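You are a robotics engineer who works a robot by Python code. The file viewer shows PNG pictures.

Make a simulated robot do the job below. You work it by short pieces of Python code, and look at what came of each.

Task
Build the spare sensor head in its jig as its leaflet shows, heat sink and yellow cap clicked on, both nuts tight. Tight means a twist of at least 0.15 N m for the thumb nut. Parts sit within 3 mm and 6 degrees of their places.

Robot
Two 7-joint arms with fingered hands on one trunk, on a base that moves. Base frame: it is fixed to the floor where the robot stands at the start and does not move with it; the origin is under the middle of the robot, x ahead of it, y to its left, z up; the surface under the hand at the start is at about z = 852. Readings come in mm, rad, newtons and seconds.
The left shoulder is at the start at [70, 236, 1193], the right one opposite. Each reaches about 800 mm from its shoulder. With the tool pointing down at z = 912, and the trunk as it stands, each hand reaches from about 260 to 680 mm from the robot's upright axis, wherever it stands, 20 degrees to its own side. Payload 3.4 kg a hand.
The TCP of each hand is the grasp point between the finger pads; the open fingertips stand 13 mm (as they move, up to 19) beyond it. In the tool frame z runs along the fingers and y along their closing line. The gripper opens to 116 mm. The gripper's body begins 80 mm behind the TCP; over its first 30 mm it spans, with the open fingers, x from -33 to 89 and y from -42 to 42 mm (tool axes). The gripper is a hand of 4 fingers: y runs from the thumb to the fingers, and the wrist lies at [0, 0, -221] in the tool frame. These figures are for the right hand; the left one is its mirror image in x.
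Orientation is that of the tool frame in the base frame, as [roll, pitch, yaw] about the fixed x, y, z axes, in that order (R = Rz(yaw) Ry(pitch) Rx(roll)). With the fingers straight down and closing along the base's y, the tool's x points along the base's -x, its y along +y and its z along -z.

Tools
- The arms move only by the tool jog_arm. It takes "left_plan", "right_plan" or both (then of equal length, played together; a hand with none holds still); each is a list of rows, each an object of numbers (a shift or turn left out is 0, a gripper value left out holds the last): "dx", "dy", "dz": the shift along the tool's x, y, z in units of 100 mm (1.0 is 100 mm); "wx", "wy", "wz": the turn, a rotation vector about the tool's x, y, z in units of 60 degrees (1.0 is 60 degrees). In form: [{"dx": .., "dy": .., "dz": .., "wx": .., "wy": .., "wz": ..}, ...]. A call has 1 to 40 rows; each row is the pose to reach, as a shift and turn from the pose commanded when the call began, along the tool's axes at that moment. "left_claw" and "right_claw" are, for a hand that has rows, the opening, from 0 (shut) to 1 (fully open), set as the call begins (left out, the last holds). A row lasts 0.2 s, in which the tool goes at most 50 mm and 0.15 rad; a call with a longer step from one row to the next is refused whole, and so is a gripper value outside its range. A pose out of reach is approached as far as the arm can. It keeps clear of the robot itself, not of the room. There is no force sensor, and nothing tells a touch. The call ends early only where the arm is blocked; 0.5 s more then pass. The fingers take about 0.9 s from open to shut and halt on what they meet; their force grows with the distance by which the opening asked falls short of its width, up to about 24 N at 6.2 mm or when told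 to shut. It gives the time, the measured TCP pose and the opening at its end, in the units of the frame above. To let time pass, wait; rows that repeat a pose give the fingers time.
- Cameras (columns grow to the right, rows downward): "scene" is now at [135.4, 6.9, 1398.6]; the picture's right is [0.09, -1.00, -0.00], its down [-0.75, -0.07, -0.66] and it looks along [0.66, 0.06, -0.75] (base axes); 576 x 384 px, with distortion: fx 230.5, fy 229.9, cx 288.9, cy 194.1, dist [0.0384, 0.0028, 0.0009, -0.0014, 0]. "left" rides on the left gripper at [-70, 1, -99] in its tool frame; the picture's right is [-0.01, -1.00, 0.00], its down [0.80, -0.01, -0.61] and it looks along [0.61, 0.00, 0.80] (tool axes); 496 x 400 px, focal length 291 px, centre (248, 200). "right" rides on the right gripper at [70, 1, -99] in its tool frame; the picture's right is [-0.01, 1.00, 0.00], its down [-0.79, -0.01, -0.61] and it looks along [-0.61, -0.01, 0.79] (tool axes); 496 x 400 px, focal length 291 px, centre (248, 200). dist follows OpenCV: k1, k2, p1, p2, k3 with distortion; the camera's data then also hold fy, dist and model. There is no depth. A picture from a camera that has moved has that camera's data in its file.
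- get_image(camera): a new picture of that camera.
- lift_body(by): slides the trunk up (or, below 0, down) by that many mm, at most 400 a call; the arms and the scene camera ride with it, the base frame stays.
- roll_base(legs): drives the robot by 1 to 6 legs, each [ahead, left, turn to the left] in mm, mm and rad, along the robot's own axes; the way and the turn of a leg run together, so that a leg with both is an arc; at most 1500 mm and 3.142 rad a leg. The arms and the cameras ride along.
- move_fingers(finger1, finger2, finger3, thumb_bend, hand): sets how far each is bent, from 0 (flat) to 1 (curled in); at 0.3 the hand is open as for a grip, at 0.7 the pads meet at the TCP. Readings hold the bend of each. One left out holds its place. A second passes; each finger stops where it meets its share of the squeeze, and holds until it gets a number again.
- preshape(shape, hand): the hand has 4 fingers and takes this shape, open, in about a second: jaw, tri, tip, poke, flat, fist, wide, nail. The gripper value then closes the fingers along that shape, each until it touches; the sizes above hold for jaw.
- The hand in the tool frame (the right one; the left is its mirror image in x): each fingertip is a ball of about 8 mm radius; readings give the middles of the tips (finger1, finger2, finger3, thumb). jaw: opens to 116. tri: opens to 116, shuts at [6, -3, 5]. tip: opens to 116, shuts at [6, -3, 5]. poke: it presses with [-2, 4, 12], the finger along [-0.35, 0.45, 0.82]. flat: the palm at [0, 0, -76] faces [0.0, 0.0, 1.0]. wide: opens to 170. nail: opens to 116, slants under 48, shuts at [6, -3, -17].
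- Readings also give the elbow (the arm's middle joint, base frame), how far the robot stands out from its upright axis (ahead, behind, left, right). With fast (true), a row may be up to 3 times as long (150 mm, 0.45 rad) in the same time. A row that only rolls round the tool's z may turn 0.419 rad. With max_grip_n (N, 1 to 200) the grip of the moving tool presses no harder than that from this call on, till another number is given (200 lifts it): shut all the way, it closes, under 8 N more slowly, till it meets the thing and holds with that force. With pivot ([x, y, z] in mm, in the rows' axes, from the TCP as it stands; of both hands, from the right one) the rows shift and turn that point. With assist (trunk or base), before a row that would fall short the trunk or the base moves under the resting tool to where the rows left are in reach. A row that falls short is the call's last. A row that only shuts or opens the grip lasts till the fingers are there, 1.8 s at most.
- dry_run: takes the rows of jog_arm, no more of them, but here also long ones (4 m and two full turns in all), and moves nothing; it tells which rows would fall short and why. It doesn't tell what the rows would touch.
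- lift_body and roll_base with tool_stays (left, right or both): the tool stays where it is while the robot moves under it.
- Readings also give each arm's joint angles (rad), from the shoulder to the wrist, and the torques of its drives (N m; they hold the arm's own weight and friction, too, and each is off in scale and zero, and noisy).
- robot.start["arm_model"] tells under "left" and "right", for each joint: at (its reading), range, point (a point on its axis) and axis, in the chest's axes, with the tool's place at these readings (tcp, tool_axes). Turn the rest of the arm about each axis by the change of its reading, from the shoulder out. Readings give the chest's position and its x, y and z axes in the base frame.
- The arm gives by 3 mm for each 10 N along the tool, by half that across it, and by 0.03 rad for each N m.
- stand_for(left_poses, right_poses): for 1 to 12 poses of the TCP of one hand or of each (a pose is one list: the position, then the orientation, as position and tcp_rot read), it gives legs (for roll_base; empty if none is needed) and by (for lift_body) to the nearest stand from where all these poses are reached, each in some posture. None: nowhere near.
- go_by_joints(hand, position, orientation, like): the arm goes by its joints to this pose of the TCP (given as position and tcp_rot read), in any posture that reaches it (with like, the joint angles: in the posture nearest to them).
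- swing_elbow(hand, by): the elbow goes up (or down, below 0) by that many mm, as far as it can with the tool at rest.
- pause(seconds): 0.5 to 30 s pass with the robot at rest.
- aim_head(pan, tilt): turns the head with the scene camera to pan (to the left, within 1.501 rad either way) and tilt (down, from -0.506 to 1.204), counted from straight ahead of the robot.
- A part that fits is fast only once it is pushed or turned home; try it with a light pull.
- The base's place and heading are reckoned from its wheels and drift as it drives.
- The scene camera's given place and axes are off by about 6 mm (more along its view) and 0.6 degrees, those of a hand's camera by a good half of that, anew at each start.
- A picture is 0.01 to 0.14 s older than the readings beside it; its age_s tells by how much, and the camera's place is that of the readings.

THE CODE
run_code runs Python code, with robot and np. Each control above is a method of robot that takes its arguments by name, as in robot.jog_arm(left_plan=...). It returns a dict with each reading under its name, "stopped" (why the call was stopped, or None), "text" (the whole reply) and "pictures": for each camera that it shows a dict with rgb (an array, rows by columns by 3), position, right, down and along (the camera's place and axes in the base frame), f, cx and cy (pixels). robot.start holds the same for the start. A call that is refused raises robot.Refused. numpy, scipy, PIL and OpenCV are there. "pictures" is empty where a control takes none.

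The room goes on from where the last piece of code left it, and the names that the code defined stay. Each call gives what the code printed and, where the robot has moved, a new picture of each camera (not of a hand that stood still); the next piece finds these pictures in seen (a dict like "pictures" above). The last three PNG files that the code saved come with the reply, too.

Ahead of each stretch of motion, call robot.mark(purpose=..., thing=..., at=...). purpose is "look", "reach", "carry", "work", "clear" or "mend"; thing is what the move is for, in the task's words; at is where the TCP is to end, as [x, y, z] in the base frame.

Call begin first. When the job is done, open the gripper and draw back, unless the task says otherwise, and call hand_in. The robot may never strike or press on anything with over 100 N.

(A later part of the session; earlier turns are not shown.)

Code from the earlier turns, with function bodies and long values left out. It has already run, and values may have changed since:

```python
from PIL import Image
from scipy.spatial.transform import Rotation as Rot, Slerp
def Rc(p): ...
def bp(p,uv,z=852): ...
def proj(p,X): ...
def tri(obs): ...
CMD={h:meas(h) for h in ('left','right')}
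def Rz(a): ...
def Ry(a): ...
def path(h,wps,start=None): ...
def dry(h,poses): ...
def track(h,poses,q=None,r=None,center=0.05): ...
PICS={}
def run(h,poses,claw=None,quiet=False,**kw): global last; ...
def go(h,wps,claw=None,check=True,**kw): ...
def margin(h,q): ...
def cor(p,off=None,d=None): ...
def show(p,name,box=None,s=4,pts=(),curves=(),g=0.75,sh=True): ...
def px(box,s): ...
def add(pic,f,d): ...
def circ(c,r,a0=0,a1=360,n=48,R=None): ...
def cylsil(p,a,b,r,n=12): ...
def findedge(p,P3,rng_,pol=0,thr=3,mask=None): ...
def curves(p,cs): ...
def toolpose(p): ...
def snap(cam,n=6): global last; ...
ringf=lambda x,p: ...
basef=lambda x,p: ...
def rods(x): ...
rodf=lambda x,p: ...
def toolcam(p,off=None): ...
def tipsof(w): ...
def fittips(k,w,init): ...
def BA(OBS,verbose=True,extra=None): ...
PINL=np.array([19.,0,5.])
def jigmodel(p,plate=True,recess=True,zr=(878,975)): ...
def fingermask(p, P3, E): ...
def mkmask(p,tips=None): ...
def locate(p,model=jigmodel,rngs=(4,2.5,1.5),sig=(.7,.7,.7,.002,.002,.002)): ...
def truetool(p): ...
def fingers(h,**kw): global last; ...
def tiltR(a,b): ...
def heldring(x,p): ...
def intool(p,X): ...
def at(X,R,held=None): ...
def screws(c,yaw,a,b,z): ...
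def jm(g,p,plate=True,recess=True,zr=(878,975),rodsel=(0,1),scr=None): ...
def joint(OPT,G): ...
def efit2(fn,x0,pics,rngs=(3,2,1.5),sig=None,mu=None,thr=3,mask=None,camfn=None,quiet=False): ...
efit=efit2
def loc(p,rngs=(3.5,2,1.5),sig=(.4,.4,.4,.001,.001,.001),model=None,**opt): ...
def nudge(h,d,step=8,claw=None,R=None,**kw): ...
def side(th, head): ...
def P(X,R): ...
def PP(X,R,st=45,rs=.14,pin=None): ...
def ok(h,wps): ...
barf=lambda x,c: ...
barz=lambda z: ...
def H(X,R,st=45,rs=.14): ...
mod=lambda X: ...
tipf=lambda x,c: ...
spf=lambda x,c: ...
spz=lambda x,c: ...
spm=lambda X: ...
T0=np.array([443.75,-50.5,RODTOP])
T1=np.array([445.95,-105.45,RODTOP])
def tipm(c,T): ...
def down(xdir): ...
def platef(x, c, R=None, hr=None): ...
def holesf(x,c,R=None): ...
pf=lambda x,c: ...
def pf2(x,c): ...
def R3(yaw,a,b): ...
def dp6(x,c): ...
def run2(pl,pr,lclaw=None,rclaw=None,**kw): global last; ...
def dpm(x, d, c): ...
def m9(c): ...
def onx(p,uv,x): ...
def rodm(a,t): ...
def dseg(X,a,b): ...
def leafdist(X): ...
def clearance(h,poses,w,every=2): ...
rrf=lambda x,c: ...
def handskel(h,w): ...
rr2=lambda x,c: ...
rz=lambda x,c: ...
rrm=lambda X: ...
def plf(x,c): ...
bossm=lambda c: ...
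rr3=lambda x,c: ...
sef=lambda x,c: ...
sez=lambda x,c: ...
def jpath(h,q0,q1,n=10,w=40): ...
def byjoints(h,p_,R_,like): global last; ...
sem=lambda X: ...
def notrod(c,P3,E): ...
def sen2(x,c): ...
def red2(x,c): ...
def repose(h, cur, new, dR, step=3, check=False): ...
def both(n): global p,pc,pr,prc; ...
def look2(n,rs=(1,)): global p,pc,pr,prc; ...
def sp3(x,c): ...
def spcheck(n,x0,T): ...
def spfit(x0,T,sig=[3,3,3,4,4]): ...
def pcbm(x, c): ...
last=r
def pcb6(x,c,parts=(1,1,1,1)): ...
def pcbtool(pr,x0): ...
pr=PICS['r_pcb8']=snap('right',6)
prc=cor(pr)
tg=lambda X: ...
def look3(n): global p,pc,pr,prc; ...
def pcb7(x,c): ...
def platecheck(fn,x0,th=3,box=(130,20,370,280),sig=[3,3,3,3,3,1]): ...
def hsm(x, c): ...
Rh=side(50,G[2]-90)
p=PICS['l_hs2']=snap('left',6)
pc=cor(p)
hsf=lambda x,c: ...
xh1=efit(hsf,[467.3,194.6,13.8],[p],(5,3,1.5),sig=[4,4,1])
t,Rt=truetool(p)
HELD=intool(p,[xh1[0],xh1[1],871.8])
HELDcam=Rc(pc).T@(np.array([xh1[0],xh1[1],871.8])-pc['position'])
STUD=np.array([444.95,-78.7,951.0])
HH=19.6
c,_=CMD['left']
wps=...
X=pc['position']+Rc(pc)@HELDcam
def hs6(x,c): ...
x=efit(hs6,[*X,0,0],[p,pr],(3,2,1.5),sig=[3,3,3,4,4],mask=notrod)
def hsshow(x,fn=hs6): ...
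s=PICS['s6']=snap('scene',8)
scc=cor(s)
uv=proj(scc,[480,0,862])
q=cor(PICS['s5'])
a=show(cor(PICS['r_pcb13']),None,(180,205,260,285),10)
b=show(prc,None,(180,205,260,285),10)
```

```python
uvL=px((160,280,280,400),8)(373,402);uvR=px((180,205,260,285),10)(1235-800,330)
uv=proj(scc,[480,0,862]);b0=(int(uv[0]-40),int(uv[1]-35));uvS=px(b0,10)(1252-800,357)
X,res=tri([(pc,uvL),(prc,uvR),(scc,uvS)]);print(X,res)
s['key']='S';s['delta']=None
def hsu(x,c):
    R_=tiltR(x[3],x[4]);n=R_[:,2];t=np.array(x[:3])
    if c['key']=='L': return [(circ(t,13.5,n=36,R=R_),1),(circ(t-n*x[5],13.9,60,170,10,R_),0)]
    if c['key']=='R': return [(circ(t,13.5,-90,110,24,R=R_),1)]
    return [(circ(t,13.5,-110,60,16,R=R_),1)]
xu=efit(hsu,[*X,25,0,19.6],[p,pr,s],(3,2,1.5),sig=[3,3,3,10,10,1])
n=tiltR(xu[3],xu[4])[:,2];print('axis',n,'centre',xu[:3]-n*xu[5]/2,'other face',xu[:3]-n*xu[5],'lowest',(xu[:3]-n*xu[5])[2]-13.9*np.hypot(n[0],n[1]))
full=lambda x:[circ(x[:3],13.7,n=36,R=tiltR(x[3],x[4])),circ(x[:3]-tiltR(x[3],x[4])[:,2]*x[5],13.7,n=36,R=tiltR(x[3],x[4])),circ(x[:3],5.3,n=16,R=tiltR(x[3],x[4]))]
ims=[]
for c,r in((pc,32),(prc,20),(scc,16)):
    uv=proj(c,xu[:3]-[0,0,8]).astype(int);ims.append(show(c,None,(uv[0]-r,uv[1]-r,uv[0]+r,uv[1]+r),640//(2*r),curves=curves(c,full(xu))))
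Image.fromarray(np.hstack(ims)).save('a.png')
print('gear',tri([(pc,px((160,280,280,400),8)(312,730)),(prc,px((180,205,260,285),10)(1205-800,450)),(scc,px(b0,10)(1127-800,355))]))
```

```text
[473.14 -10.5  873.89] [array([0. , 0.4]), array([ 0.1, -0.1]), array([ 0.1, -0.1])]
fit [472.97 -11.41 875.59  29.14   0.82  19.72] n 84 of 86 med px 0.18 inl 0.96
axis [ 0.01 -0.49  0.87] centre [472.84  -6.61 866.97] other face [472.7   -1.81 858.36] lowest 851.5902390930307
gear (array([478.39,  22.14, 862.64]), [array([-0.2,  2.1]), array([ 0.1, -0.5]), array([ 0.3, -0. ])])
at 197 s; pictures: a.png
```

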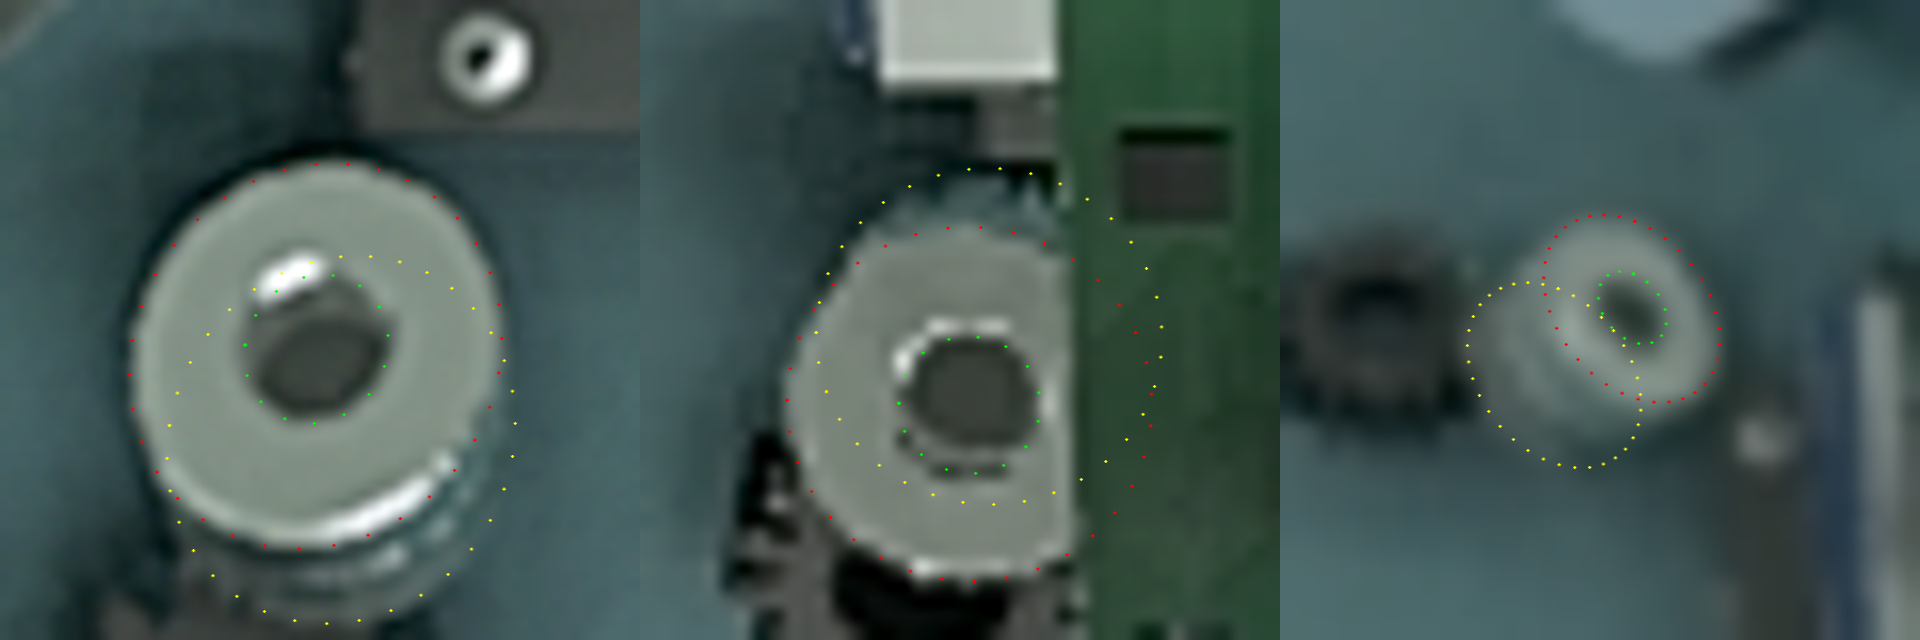

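```python
def boxd(Pt,c,h,yaw=0):
    q=np.abs((Pt-np.array(c,float))@Rz(yaw))-np.array(h,float);return np.linalg.norm(np.maximum(q,0),axis=1)+np.minimum(q.max(1),0)
def cyld(Pt,c,r,z0,z1):
    q=np.c_[np.linalg.norm(Pt[:,:2]-np.array(c[:2],float),axis=1)-r,np.abs(Pt[:,2]-(z0+z1)/2)-(z1-z0)/2];return np.linalg.norm(np.maximum(q,0),axis=1)+np.minimum(q.max(1),0)
OBS={'table':lambda X:boxd(X,[568,0,800],[300,900,52.6]),'base':lambda X:boxd(X,[444.8,-77.9,863],[39,39,11],2.38),'clamps':lambda X:boxd(X,[444.8,-77.9,858],[52,52,5.5],2.38),
'stack':lambda X:boxd(X,[445,-78.5,910],[17.5,34.5,34.5],2.38),'T0':lambda X:cyld(X,T0,3,870,997.3),'T1':lambda X:cyld(X,T1,3,870,997.3),
'gear':lambda X:cyld(X,[478.4,22.1],16,852,864),'lid':lambda X:boxd(X,[564,-61,869],[39,39,17],2.4),'pegs':lambda X:boxd(X,[329,-60,860],[10,76,8],2.3),
'dowels':lambda X:boxd(X,[500,118,855],[125,20,3.5]),'bluegear':lambda X:cyld(X,[372,172],30,852,864),'rig':lambda X:boxd(X,[447,450,870],[60,170,22])}
def skel2(h,pairs):
    # pairs: {x:(y,z)} tip centres
    s=1 if h=='right' else -1;o=[]
    for x,(y,z) in pairs.items():
        for sy in(-1,1):
            ky=max(y*.4+36.5,y-3)+(0 if z>0 else 12);a,b,c=np.array([x,sy*y,z*1.]),np.array([x,sy*ky,-42.-(0 if z>0 else 4)]),np.array([x,sy*28,-78.])
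            o+=[(*a,8.5)]+[(*k,9.5) for k in np.linspace(a,b,5)[1:]]+[(*k,12.) for k in np.linspace(b,c,4)]
            if z<0:o+=[(x,sy*y,z+6,4.)]
    o+=[(x,y,z,11.) for x in(-22,0,22) for y in(-31,0,31) for z in(-87,-100,-112)]
    o+=[(0,0,z,32.) for z in(-130,-160)]+[(0,0,-190,38.),(0,0,-221,52.)]+[(s*x,y,z,10.) for x in(50,65,79) for y in(-10,10) for z in(-90,-110)]
    return np.array(o)
def clr(poses,sk,obs=None,show_=True):
    res={}
    for i,(p_,R_) in enumerate(poses):
        Hh=sk[:,:3]@R_.T+p_
        for k,f in (obs or OBS).items():
            d=(f(Hh)-sk[:,3]);j=d.argmin()
            if k not in res or d[j]<res[k][0]: res[k]=(round(float(d[j]),1),i,sk[j,:3].round().tolist())
    if show_: print({k:v for k,v in res.items() if v[0]<25})
    return res
HC=xu[:3]-n*11.5;print('pinch point',HC)
skL=skel2('left',{19:(21,6.),-19:(26,-15.)});skLo=skel2('left',{19:(31,5.),-19:(26,-15.)})
for th1 in (72,78):
  R1=side(th1,-90+1)
  w1=[PP([446,-15,975],Rh,35),PP([468,5,930],R1,30),PP(HC+[0,0,22],R1,25),PP(HC,R1,10)]
  ps=path('left',w1);q1,w=track('left',ps);print(th1,ok('left',w1),q1,w);clr(ps,skLo)
  for head in (0,-30):
    R2=Rz(head)@Ry(-36)@down(0)
    nn=R2@R1.T@n;print(' head',head,'socket dir',nn,'tilt',np.degrees(np.arccos(-nn[2])).round(1))
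    w2=[PP(HC+[0,0,18],R1,10),PP([440,30,905],Rot.from_matrix(R1).__mul__(Rot.from_rotvec(Rot.from_matrix(R1.T@R2).as_rotvec()*.35)).as_matrix(),20),PP([400,45,890],R2,20),PP([400,45,871],R2,8)]
    ps2=path('left',w2,ps[-1]);q2,w=track('left',ps2,q1);print('  ',len(ps2),q2,w,margin('left',q2));clr(ps2,skL)
```

```text
pinch point [472.81  -5.81 865.54]
72 OK [ 0.52  0.53 -0.8   1.47  1.95 -0.97  0.16] 1.3372073001987249e-12
{'table': (4.4, 9, [19.0, 31.0, 5.0]), 'base': (24.1, 8, [19.0, -31.0, 5.0]), 'clamps': (11.2, 9, [19.0, -31.0, 5.0]), 'stack': (21.2, 0, [19.0, -31.0, 5.0]), 'T0': (17.2, 0, [19.0, -31.0, 5.0]), 'gear': (9.0, 9, [19.0, 35.0, -7.0]), 'lid': (18.4, 9, [19.0, 31.0, 5.0]), 'dowels': (24.8, 9, [22.0, 31.0, -87.0])}
 head 0 socket dir [-0.68 -0.01 -0.73] tilt 42.9
   22 [ 1.27  0.47 -1.89  2.24  0.47 -1.6   0.33] 4.400196879032748e-13 0.2726165398273541
{'table': (3.4, 21, [-19.0, -26.0, -9.0]), 'base': (22.9, 0, [19.0, -21.0, 6.0]), 'clamps': (11.9, 0, [19.0, 21.0, 6.0]), 'gear': (8.4, 0, [19.0, 27.0, -6.0]), 'pegs': (5.6, 21, [-19.0, 42.0, -30.0]), 'dowels': (22.1, 21, [-19.0, -34.0, -23.0])}
 head -30 socket dir [-0.59  0.34 -0.73] tilt 42.9
   24 [ 0.79  0.83 -1.44  2.35  0.36 -1.25 -0.55] 1.0852856534133326e-12 0.16694240991573484
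{'table': (3.4, 23, [-19.0, -26.0, -9.0]), 'base': (22.9, 0, [19.0, -21.0, 6.0]), 'clamps': (11.9, 0, [19.0, 21.0, 6.0]), 'gear': (8.4, 0, [19.0, 27.0, -6.0]), 'pegs': (10.6, 23, [-19.0, 42.0, -30.0]), 'dowels': (2.7, 23, [-19.0, -26.0, -15.0]), 'bluegear': (18.4, 23, [-19.0, -59.0, -46.0])}
78 OK [ 0.43  0.45 -0.67  1.4   1.97 -1.06  0.05] 1.3109999741608963e-12
{'table': (4.4, 10, [19.0, -31.0, 5.0]), 'base': (24.1, 9, [19.0, -31.0, 5.0]), 'clamps': (11.2, 10, [19.0, -31.0, 5.0]), 'stack': (21.2, 0, [19.0, -31.0, 5.0]), 'T0': (17.2, 0, [19.0, -31.0, 5.0]), 'gear': (8.6, 10, [19.0, 35.0, -7.0]), 'lid': (18.4, 10, [19.0, 31.0, 5.0]), 'dowels': (14.9, 10, [22.0, 31.0, -100.0])}
 head 0 socket dir [-0.6  -0.01 -0.8 ] tilt 36.9
   22 [ 1.25  0.48 -1.87  2.24  0.46 -1.6   0.32] 1.6371259176111455e-12 0.2726135918642525
{'table': (3.4, 21, [-19.0, -26.0, -9.0]), 'base': (22.9, 0, [19.0, -21.0, 6.0]), 'clamps': (12.0, 0, [19.0, 21.0, 6.0]), 'gear': (7.4, 0, [19.0, 27.0, -6.0]), 'pegs': (5.6, 21, [-19.0, 42.0, -30.0]), 'dowels': (22.1, 21, [-19.0, -34.0, -23.0])}
 head -30 socket dir [-0.52  0.3  -0.8 ] tilt 36.9
   25 [ 0.73  0.82 -1.39  2.35  0.35 -1.26 -0.58] 6.724061101906981e-13 0.16693812759778304
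{'table': (3.4, 24, [-19.0, -26.0, -9.0]), 'base': (22.9, 0, [19.0, -21.0, 6.0]), 'clamps': (12.0, 0, [19.0, 21.0, 6.0]), 'gear': (7.4, 0, [19.0, 27.0, -6.0]), 'pegs': (10.6, 24, [-19.0, 42.0, -30.0]), 'dowels': (2.7, 24, [-19.0, -26.0, -15.0]), 'bluegear': (18.4, 24, [-19.0, -59.0, -46.0])}
at 197 s; pictures: scene
```

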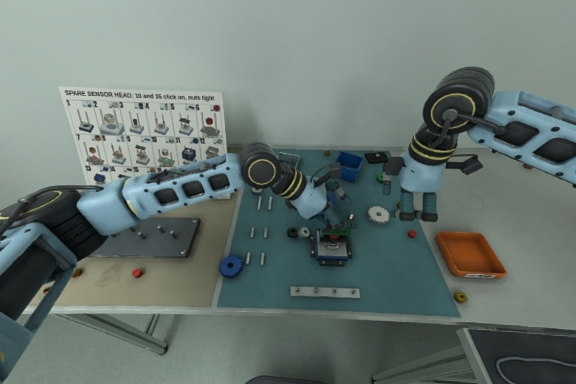

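```python
R1=side(78,-89)
robot.mark(purpose="mend",thing="heat sink",at=[float(v) for v in PP(HC,R1)[0]])
c,R_=CMD['left']
ps=[(c,R_)]*2+path('left',[PP([445,-15,978],Rh,35),PP([462,15,950],side(64,-88),30)])
print(dry('left',ps)[:25]);run('left',ps,0.40)
r=robot.preshape(shape='nail',hand='left');last=r
go('left',[PP([470,2,925],R1,20),PP(HC+[0,1,30],R1,14)],claw=0.36)
print(last['left_fingertips'],last['left_joint angles'],last['left_elbow'])
fingers('left',finger2=.55,finger3=.55)
```

```text
every row is in reach
lef
t=198.8 left pos [463.2  11.4 971.1] d_cmd [1.07 0.23 1.83] rot err(deg) [ 0.29  0.05 -0.24] w=45.1 stopped=None
t=201.5 left pos [471.8  -3.5 916.1] d_cmd [-1.    0.37  0.93] rot err(deg) [-0.15 -0.37  0.04] w=21.9 stopped=None
[[-18.7, 16.8, -17.3], [19.1, 16.9, -18.3], [18.9, -17.4, -17.8], [-19.7, -20.4, -17.0]] [0.625, 0.658, -0.974, 1.522, 2.267, -0.866, 0.019] [219.4, 384.8, 1016.2]
t=203.1 left pos [471.9  -3.6 916.3] d_cmd [-0.9   0.27  1.13] rot err(deg) [-0.15 -0.37  0.04] w=38.7 stopped=None
[0.6, 0.66, 0.67, 0.48] [[-19.5, 26.9, -14.1], [18.6, 17.3, -3.8], [18.2, -15.7, -3.7], [-19.0, -26.4, -14.7]]
at 203 s; pictures: scene, left
```

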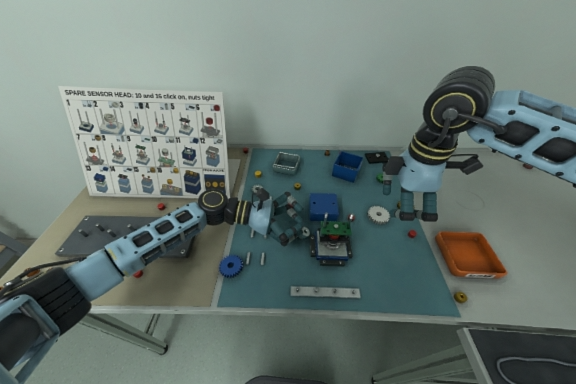

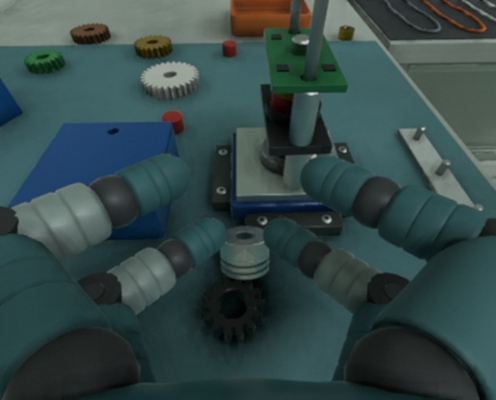

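```python
r=robot.get_image(camera='left');print({k:v for k,v in r.items() if k not in('pictures',)})
p=PICS['l_hs4']=snap('left',6);p['key']='L';print(p['tips'])
show(cor(p),'a.png',None,2)
```

```text
{'stopped': None, 'text': 'taken', 'taken': ''}
[[-19.5  26.9 -14.1]
 [ 18.6  17.3  -3.8]
 [ 18.2 -15.7  -3.7]
 [-19.  -26.4 -14.7]]
at 203 s; pictures: a.png
```

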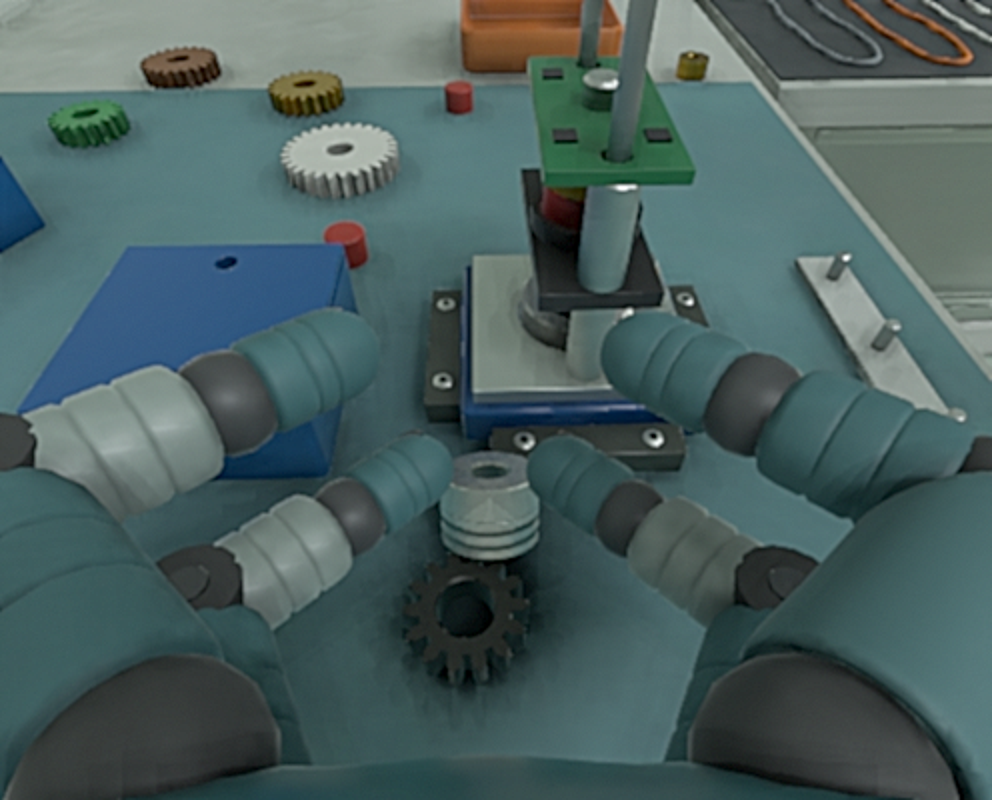

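```python
r=fingers('left',finger2=.54,finger3=.54);print(r['text'][:400])
```

```text
t=204.1 left pos [471.9  -3.6 916.3] d_cmd [-0.9   0.27  1.13] rot err(deg) [-0.15 -0.37  0.04] w=38.7 stopped=None
[0.6, 0.55, 0.55, 0.48] [[-19.5, 26.9, -14.1], [19.3, 30.0, 4.2], [18.9, -30.4, 3.7], [-19.0, -26.4, -14.7]]
time_s: 204.1
left_position: [471.9, -3.6, 916.3]
left_tcp_rot: [3.11, 1.364, 1.558]
left_grip_width: 38.7
left_shape: fingers
left_bend: [0.6, 0.55, 0.55, 0.48]
left_fingertips: [[-19.5, 26.9, -14.1], [19.3, 30.0, 4.2], [18.9, -30.4, 3.7], [-19.0, -26.4, -14.7]]
left_joint angles: [0.625, 0.658, -0.974, 1.522, 2.267, -0.866, 0.021]
left_joint torques: [8.89, 0.84, 5.86, 3.81, 0.65, -0.07, -0.01]
at 204 s; pictures: scene
```

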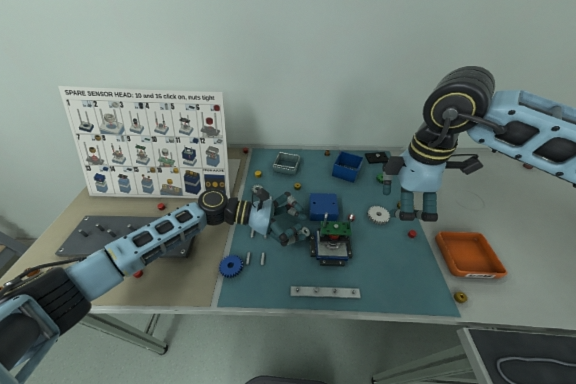

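```python
p=PICS['l_hs5']=snap('left',6);p['key']='L2';pc=loc(p,recess=False,rodsel=(0,),zr=(948,962),scr=['s_ln','s_lf','s_fl','s_fr'],sig=(.8,.8,.8,.0015,.0015,.0015))
def hsu(x,c):
    R_=tiltR(x[3],x[4]);n=R_[:,2];t=np.array(x[:3])
    if c['key']=='L2': return [(circ(t,13.5,180,360,16,R=R_),0),(circ(t-n*x[5],13.9,20,160,16,R_),1)]+[(k,1) for k in cylsil(c,t-n*x[5],t,13.9,8)]
    if c['key']=='L': return [(circ(t,13.5,n=36,R=R_),1),(circ(t-n*x[5],13.9,60,170,10,R_),0)]
    if c['key']=='R': return [(circ(t,13.5,-90,110,24,R=R_),1)]
    return [(circ(t,13.5,-110,60,16,R=R_),1)]
xu=efit(hsu,xu,[p,PICS['l_hs3'],PICS['r_hs3'],s],(3,2,1.5),sig=[3,3,3,10,10,1])
n=tiltR(xu[3],xu[4])[:,2];print('axis',n,'centre',xu[:3]-n*xu[5]/2,'lowest',(xu[:3]-n*xu[5])[2]-13.9*np.hypot(n[0],n[1]))
t,Rt=truetool(p);W=p['tips']@Rt.T+t;print('tips mid',W[1:3].mean(0),'pinch',t+Rt@PINL)
show(pc,'a.png',(160,180,340,340),6,curves=curves(pc,full(xu)),pts=proj(pc,W))
```

```text
fit [-0.06 -0.63 -0.99 -0.   -0.    0.  ] n 106 of 148 med px 0.14 inl 0.86
 delta [-0.06 -0.63 -0.99] [-0.01 -0.05  0.01]
fit [472.97 -11.32 875.34  30.18   1.19  18.36] n 131 of 134 med px 0.19 inl 0.91
axis [ 0.02 -0.5   0.86] centre [472.79  -6.71 867.41] lowest 852.4796965713883
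tips mid [472.02  -3.98 895.82] pinch [472.24  -5.02 895.7 ]
at 204 s; pictures: a.png
```

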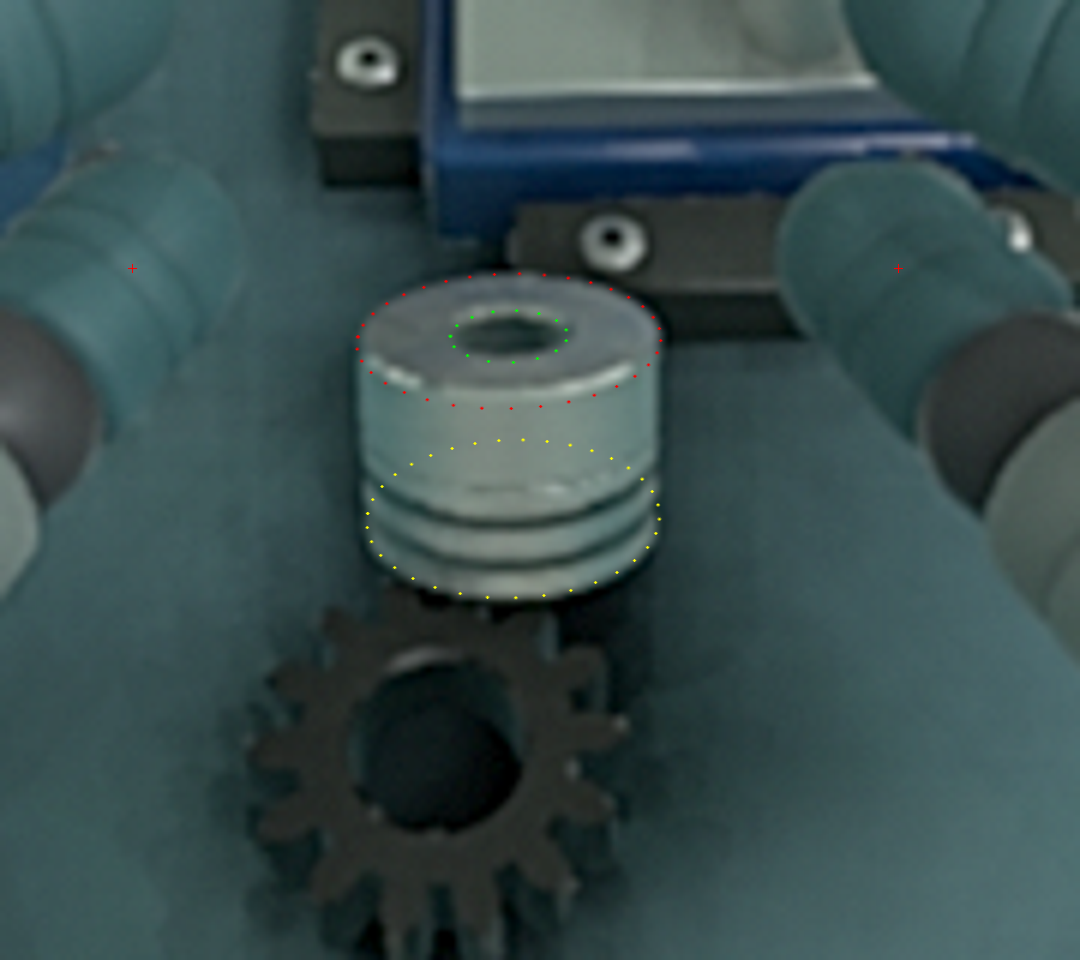

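```python
nudge('left',[0.5,-0.4,-28],step=10)
p=PICS['l_hs6']=snap('left',6);p['key']='L2';pc=loc(p,recess=False,rodsel=(),scr=['s_ln','s_lf','s_fl','s_fr'],sig=(.8,.8,.8,.0015,.0015,.0015))
t,Rt=truetool(p);CEN=xu[:3]-n*xu[5]/2;print('pinch',t+Rt@PINL,'centre in tool',Rt.T@(CEN-t))
show(pc,'a.png',(160,130,340,290),6,curves=curves(pc,full(xu)))
```

```text
t=205.2 left pos [472.6  -3.4 888.4] d_cmd [-0.7   0.87  1.23] rot err(deg) [-0.09 -0.42 -0.02] w=38.7 stopped=None
fit [ 0.58 -0.56  1.05 -0.   -0.   -0.  ] n 83 of 116 med px 0.14 inl 0.89
 delta [ 0.58 -0.56  1.05] [-0.05 -0.06 -0.02]
pinch [472.92  -4.72 869.16] centre in tool [20.3  -0.17  7.3 ]
at 205 s; pictures: scene, left, a.png
```

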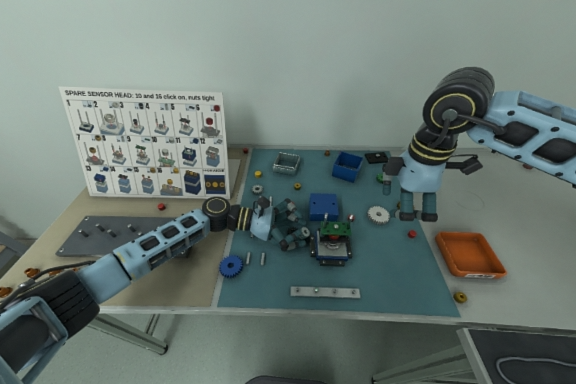

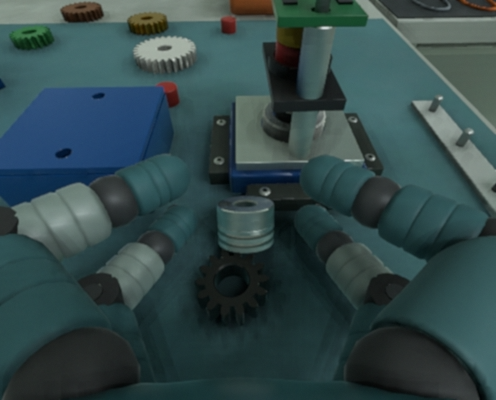

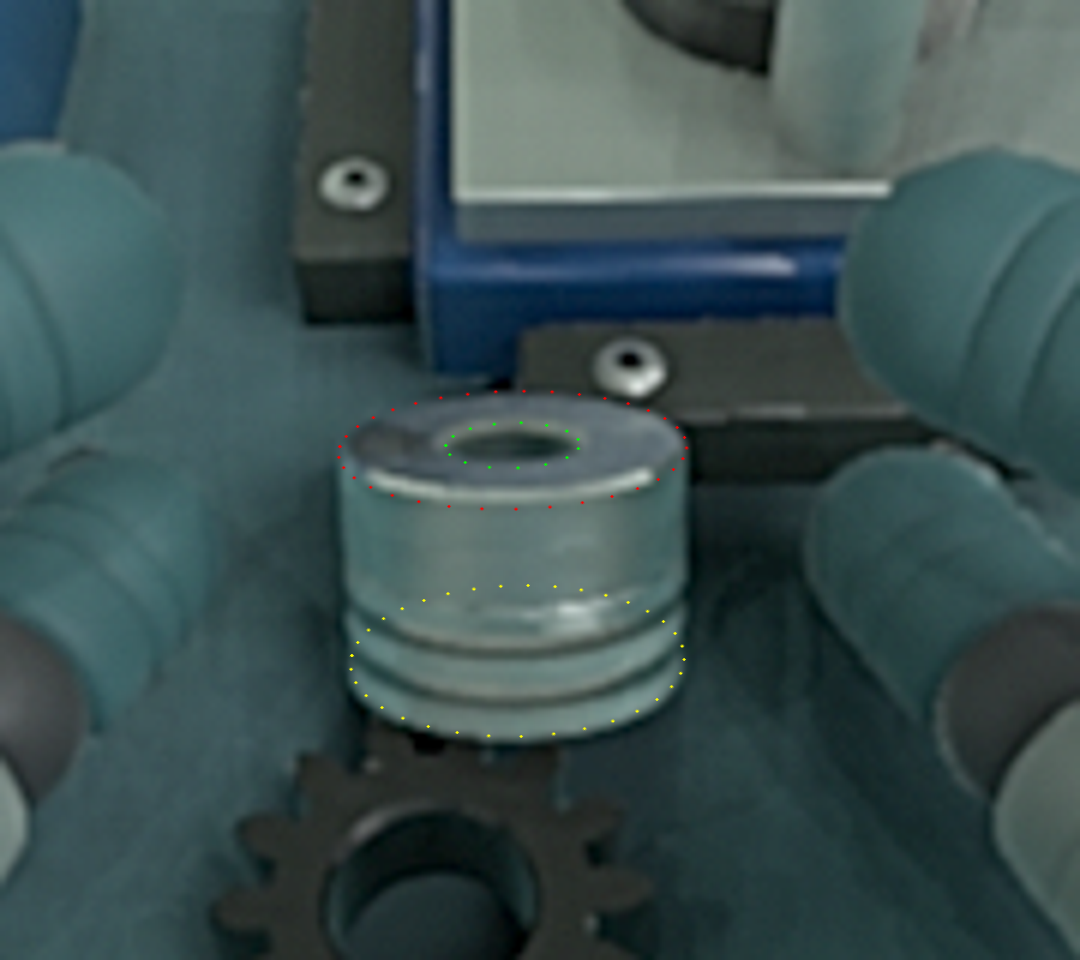

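```python
nudge('left',[0,-1.1,-1.0],step=3)
fingers('left',finger2=.627,finger3=.627)
p=PICS['l_hs7']=snap('left',6);p['key']='L2';pc=loc(p,recess=False,rodsel=(),scr=['s_ln','s_lf','s_fl','s_fr'],sig=(.8,.8,.8,.0015,.0015,.0015))
xv=efit(hsu,xu,[p],(3,2,1.5),sig=[2,1,1,3,3,.1])
n=tiltR(xv[3],xv[4])[:,2];t,Rt=truetool(p);CEN=xv[:3]-n*xv[5]/2;HCt=Rt.T@(CEN-t);HNt=Rt.T@n;print('centre in tool',HCt,HNt)
show(pc,'a.png',(160,130,340,290),6,curves=curves(pc,full(xv)))
```

```text
t=205.7 left pos [472.6  -4.1 885.6] d_cmd [-0.7   1.27 -0.57] rot err(deg) [-0.09 -0.38  0.04] w=38.7 stopped=None
t=207.1 left pos [472.6  -4.2 885.5] d_cmd [-0.7   1.17 -0.67] rot err(deg) [-0.09 -0.39 -0.02] w=38.7 stopped=None
[0.6, 0.62, 0.62, 0.48] [[-19.5, 26.9, -14.1], [18.9, 20.2, 4.3], [18.8, -19.8, 4.9], [-19.0, -26.4, -14.7]]
fit [-0.96 -0.46  0.76 -0.    0.   -0.  ] n 85 of 116 med px 0.16 inl 0.93
 delta [-0.96 -0.46  0.76] [-0.01  0.01 -0.09]
fit [473.13 -11.28 875.13  30.85   1.3   18.41] n 43 of 48 med px 0.12 inl 0.81
centre in tool [18.14 -0.12  6.6 ] [-0.95  0.02  0.32]
at 207 s; pictures: scene, a.png
```

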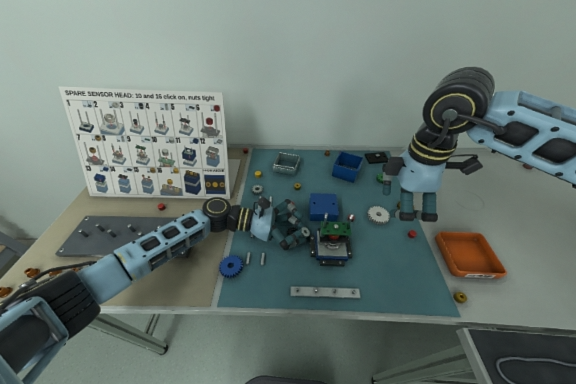

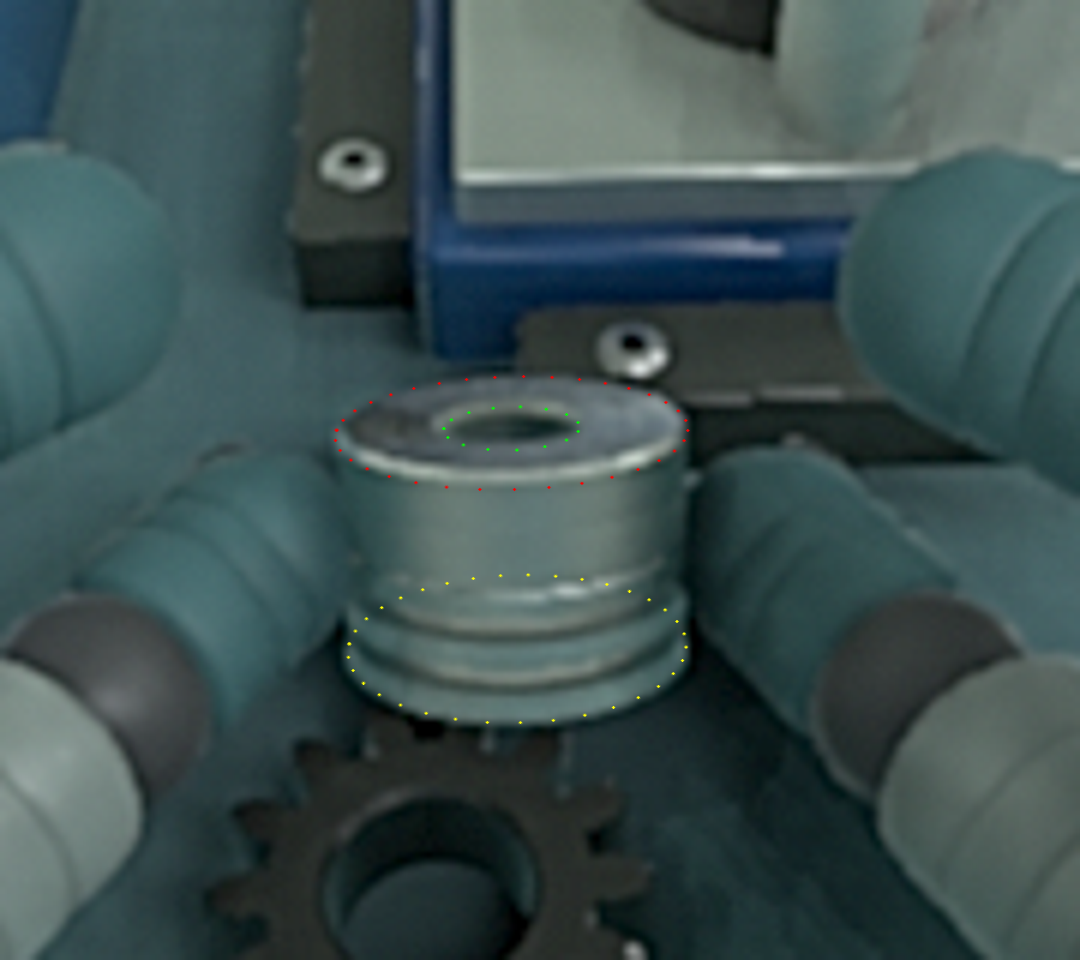

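```python
fingers('left',finger2=.637,finger3=.637)
nudge('left',[0,0,15],step=6)
print(last['left_fingertips'])
def hsheld(name):
    global p,pc,xv,HCt,HNt
    p=PICS[name]=snap('left',6);p['key']='L2';q=toolcam(p);q['key']='L2'
    # fit in the tool frame
    Z=Rot.align_vectors([HNt],[[0,0,1]])[0].as_matrix()
    def m(x,c):
        R_=Z@tiltR(x[3],x[4]);nn=R_[:,2];cc=np.array(x[:3]);v=c['position']-cc;v-=nn*(v@nn);v/=np.linalg.norm(v);Rb_=np.c_[v,np.cross(nn,v),nn]
        return [(circ(cc+nn*9.2,13.5,100,260,16,R=Rb_),0),(circ(cc-nn*9.2,13.9,-70,70,16,Rb_),0),(circ(cc+nn*9.2,13.5,-60,60,12,R=Rb_),0)]+[(k,0) for k in cylsil(c,cc-nn*9,cc-nn*2,13.9,5)]
    x=efit(m,[*HCt,0,0],[p],(3,2,1.5),sig=[1,1,1,3,3],camfn=lambda x,i:q)
    print('centre',x[:3],'axis',(Z@tiltR(x[3],x[4]))[:,2],'tips',p['tips'][1:3].tolist())
    show(q,'a.png',(160,130,340,290),6,curves=curves(q,m(x,q)));return x
x=hsheld('l_hs8')
```

```text
t=208.0 left pos [472.5  -4.  885.6] d_cmd [-0.8   1.37 -0.57] rot err(deg) [-0.09 -0.39 -0.02] w=38.7 stopped=None
[0.6, 0.62, 0.62, 0.48] [[-19.5, 26.9, -14.1], [19.1, 20.1, 5.9], [19.6, -18.6, 5.8], [-19.0, -26.4, -14.7]]
t=209.1 left pos [472.9  -4.5 902.1] d_cmd [-0.4   0.87  0.93] rot err(deg) [ 0.02 -0.38 -0.02] w=38.7 stopped=None
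[[-19.5, 26.9, -14.1], [19.1, 20.1, 5.9], [19.6, -18.6, 5.8], [-19.0, -26.4, -14.7]]
fit [17.63  0.56  8.18  0.64 -1.07] n 47 of 54 med px 0.1 inl 0.98
centre [17.63  0.56  8.18] axis [-0.95  0.01  0.31] tips [[19.1, 20.1, 5.9], [19.6, -18.6, 5.8]]
at 209 s; pictures: scene, left, a.png
```

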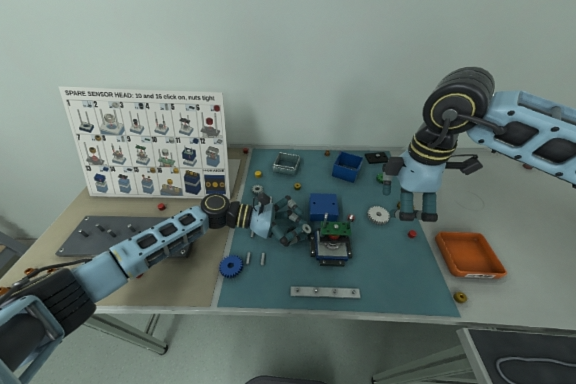

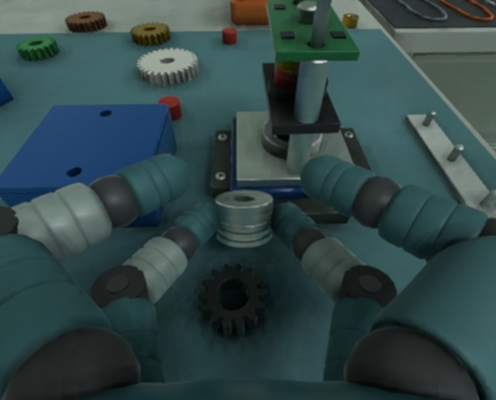

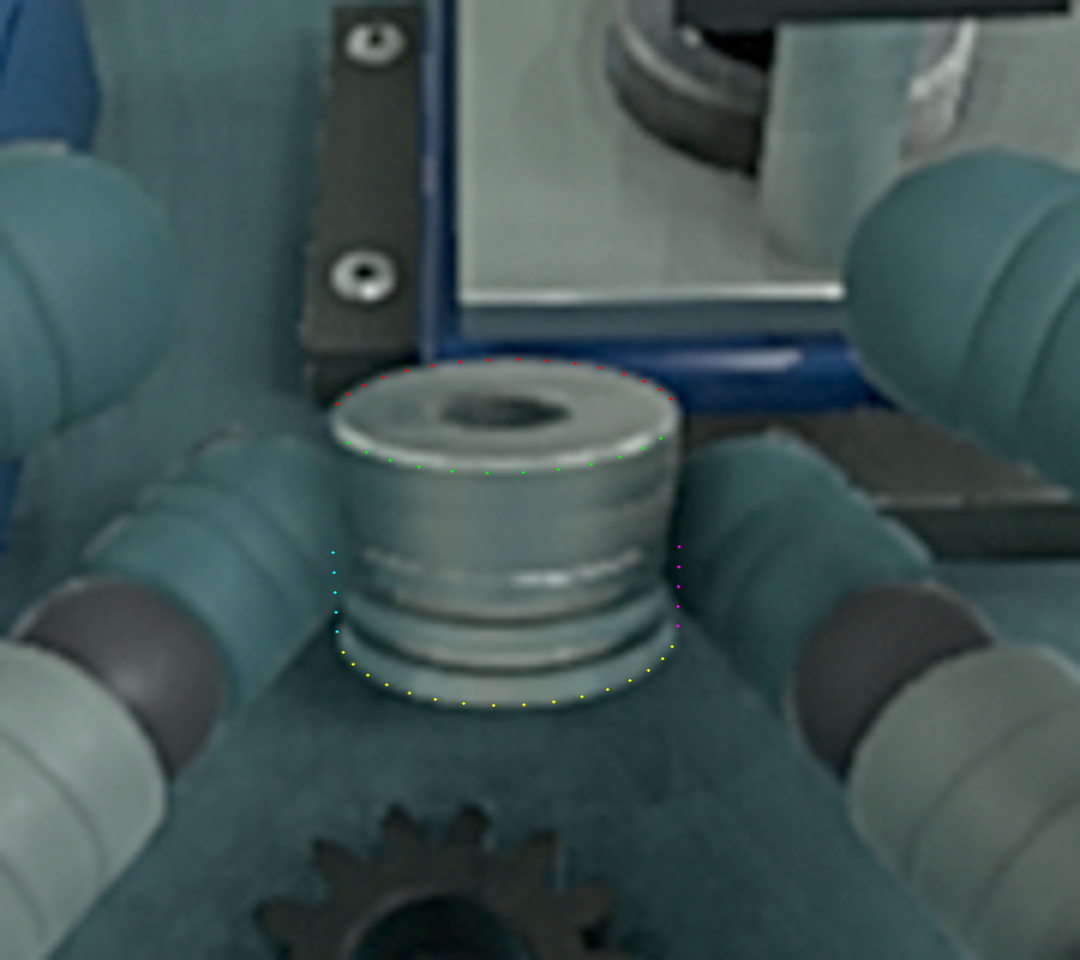

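```python
HCt=np.array(x[:3]);HNt=np.array([-0.95,0.01,0.31]);HNt/=np.linalg.norm(HNt)
R2=Ry(-37)@down(0);nn=R2@HNt;tilt=np.degrees(np.arccos(-nn[2]));print(nn,tilt)
low=9*np.cos(np.radians(tilt))+14*np.sin(np.radians(tilt));print('centre over the table',low)
mid=lambda f:(Rot.from_matrix(R1)*Rot.from_rotvec(Rot.from_matrix(R1.T@R2).as_rotvec()*f)).as_matrix()
w2=[PP([445,18,890],mid(.25),20,.14,HCt),PP([410,42,886],mid(.7),20,.14,HCt),PP([400,45,852.7+low+5],R2,20,.14,HCt)]
ps2=path('left',w2);print(len(ps2),ok('left',w2));skL=skel2('left',{19:(20,6.),-19:(26.5,-14.5)});clr(ps2,skL)
clr([PP([400,45,852.7+low],R2,20,.14,HCt)[:2]],skL)
q2,w=track('left',ps2);print(q2,margin('left',q2))
```

```text
[-0.57 -0.01 -0.82] 34.93178543709938
centre over the table 15.394919937425588
19 OK
{'table': (7.8, 18, [-19.0, -26.0, -8.0]), 'clamps': (21.6, 0, [19.0, 20.0, 6.0]), 'gear': (14.0, 0, [19.0, 20.0, 6.0]), 'pegs': (8.2, 18, [-19.0, 43.0, -30.0]), 'dowels': (23.9, 18, [-19.0, -35.0, -22.0])}
{'table': (2.8, 0, [-19.0, -26.0, -8.0]), 'pegs': (4.6, 0, [-19.0, 43.0, -30.0]), 'dowels': (21.7, 0, [-19.0, -35.0, -22.0])}
[ 1.22  0.48 -1.85  2.26  0.42 -1.63  0.3 ] 0.2561256682558688
at 209 s; pictures: scene
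```

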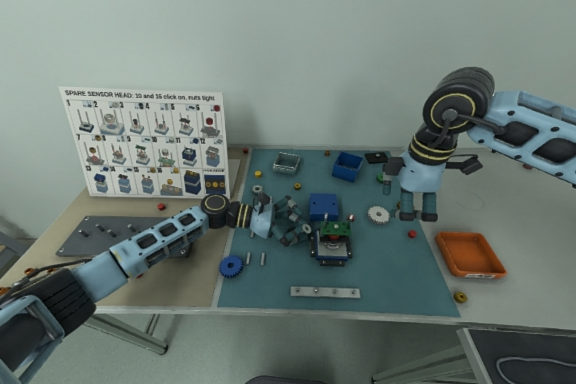

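```python
robot.mark(purpose="mend",thing="heat sink",at=[float(v) for v in w2[-1][0]])
go('left',w2)
print(last['left_joint angles'])
x=hsheld('l_hs9')
```

```text
t=213.6 left pos [380.8  46.8 870.5] d_cmd [-0.2   1.24  1.48] rot err(deg) [-0.16 -0.18 -0.12] w=38.7 stopped=None
[1.218, 0.494, -1.854, 2.278, 0.415, -1.642, 0.305]
fit [17.99 -0.06  5.81 -0.6   7.06] n 22 of 54 med px 0.42 inl 0.59
centre [17.99 -0.06  5.81] axis [-0.91  0.02  0.42] tips [[18.5, 18.0, 5.6], [19.5, -18.7, 4.2]]
at 214 s; pictures: scene, left, a.png
```

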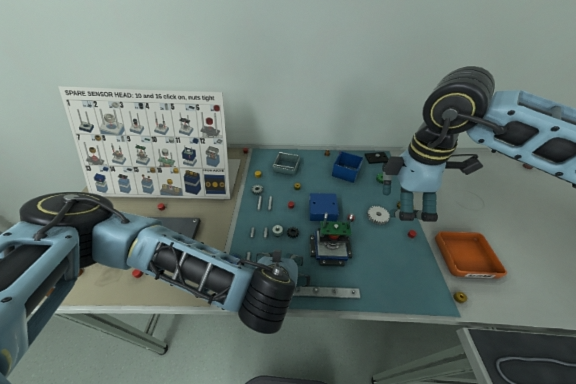

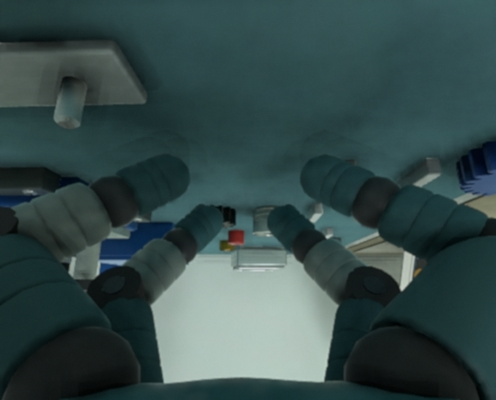

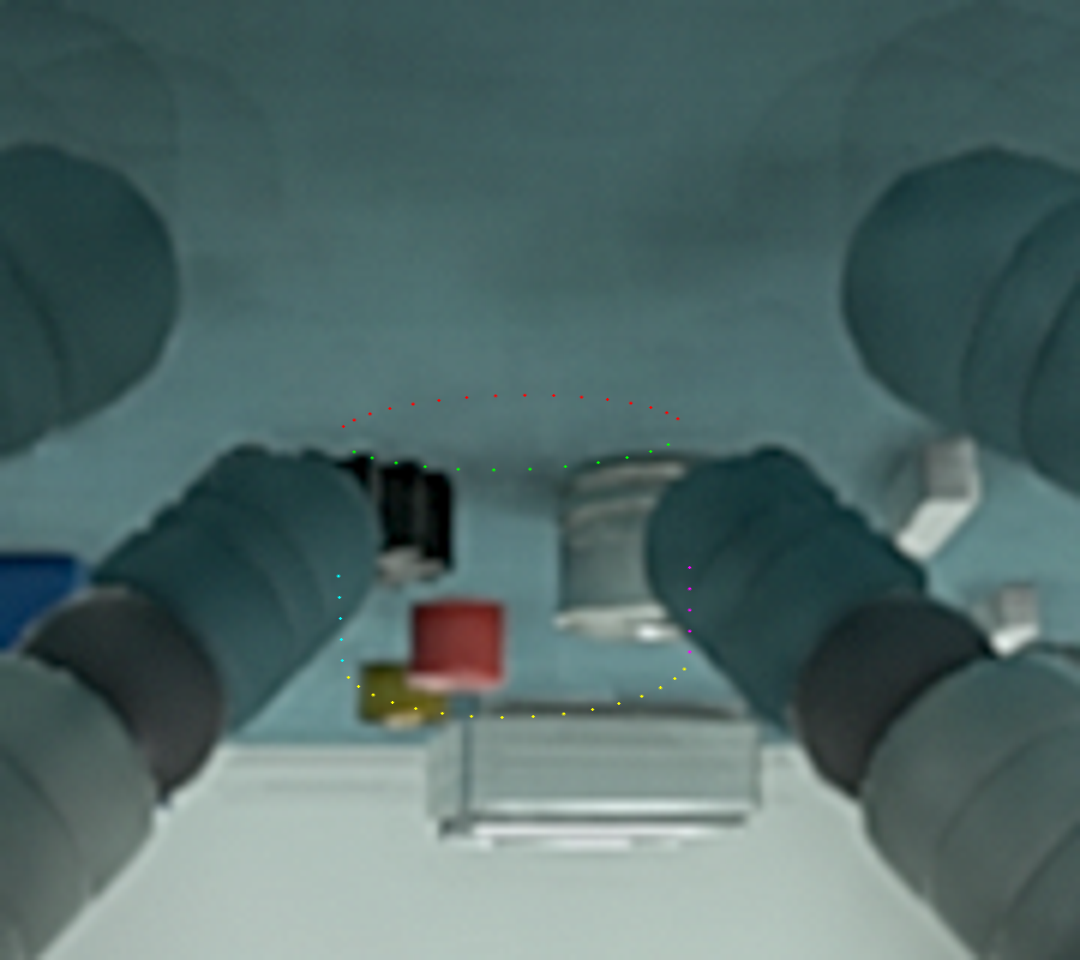

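```python
s=PICS['s7']=snap('scene',8);s['key']='S';scc=cor(s)
pr=PICS['r_hs9']=snap('right',6);pr['key']='R';prc=loc(pr,recess=False,rodsel=(1,),zr=(948,975),scr=['s_rn','s_rf','s_nr','s_fr'],sig=(1.5,1.5,1.5,.002,.002,.002))
X=bp(scc,(278.5,229),870.7);print(X)
def hsv(x,c): return [(circ([x[0],x[1],x[2]],13.5,n=32),(1,0,1)),(circ([x[0],x[1],x[2]],5.3,n=14),-1)]
xw=efit(hsv,[X[0],X[1],870.7],[pr,s],(4,2,1.5),sig=[5,5,1])
ims=[]
for c,r in((prc,40),(scc,40)):
    uv=proj(c,xw-[0,0,8]).astype(int);ims.append(show(c,None,(uv[0]-r,uv[1]-r,uv[0]+r,uv[1]+r),10,curves=curves(c,hsv(xw,c)+[circ([478.4,22.1,863],16),circ([xw[0],xw[1],852.7],14)])))
Image.fromarray(np.hstack(ims)).save('a.png')
for nm,uv in dict(d1=(265.5,232),d2=(252,232),d3=(263.5,258),d4=(249,258),d5=(270,203),d6=(260,203),red=(291.5,204.5)).items(): print(nm,bp(scc,uv,858))
```

```text
fit [ 0.46 -0.63  2.56  0.    0.    0.  ] n 134 of 148 med px 0.2 inl 0.93
 delta [ 0.46 -0.63  2.56] [0.04 0.05 0.04]
[476.51  59.88 870.7 ]
fit [477.2   63.78 870.67] n 92 of 92 med px 0.13 inl 0.96
d1 [472.59  95.44 858.  ]
d2 [470.02 132.01 858.  ]
d3 [397.14  89.61 858.  ]
d4 [394.66 125.67 858.  ]
d5 [574.94  96.38 858.  ]
d6 [572.78 126.45 858.  ]
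red [573.79  31.27 858.  ]
at 214 s; pictures: a.png
```

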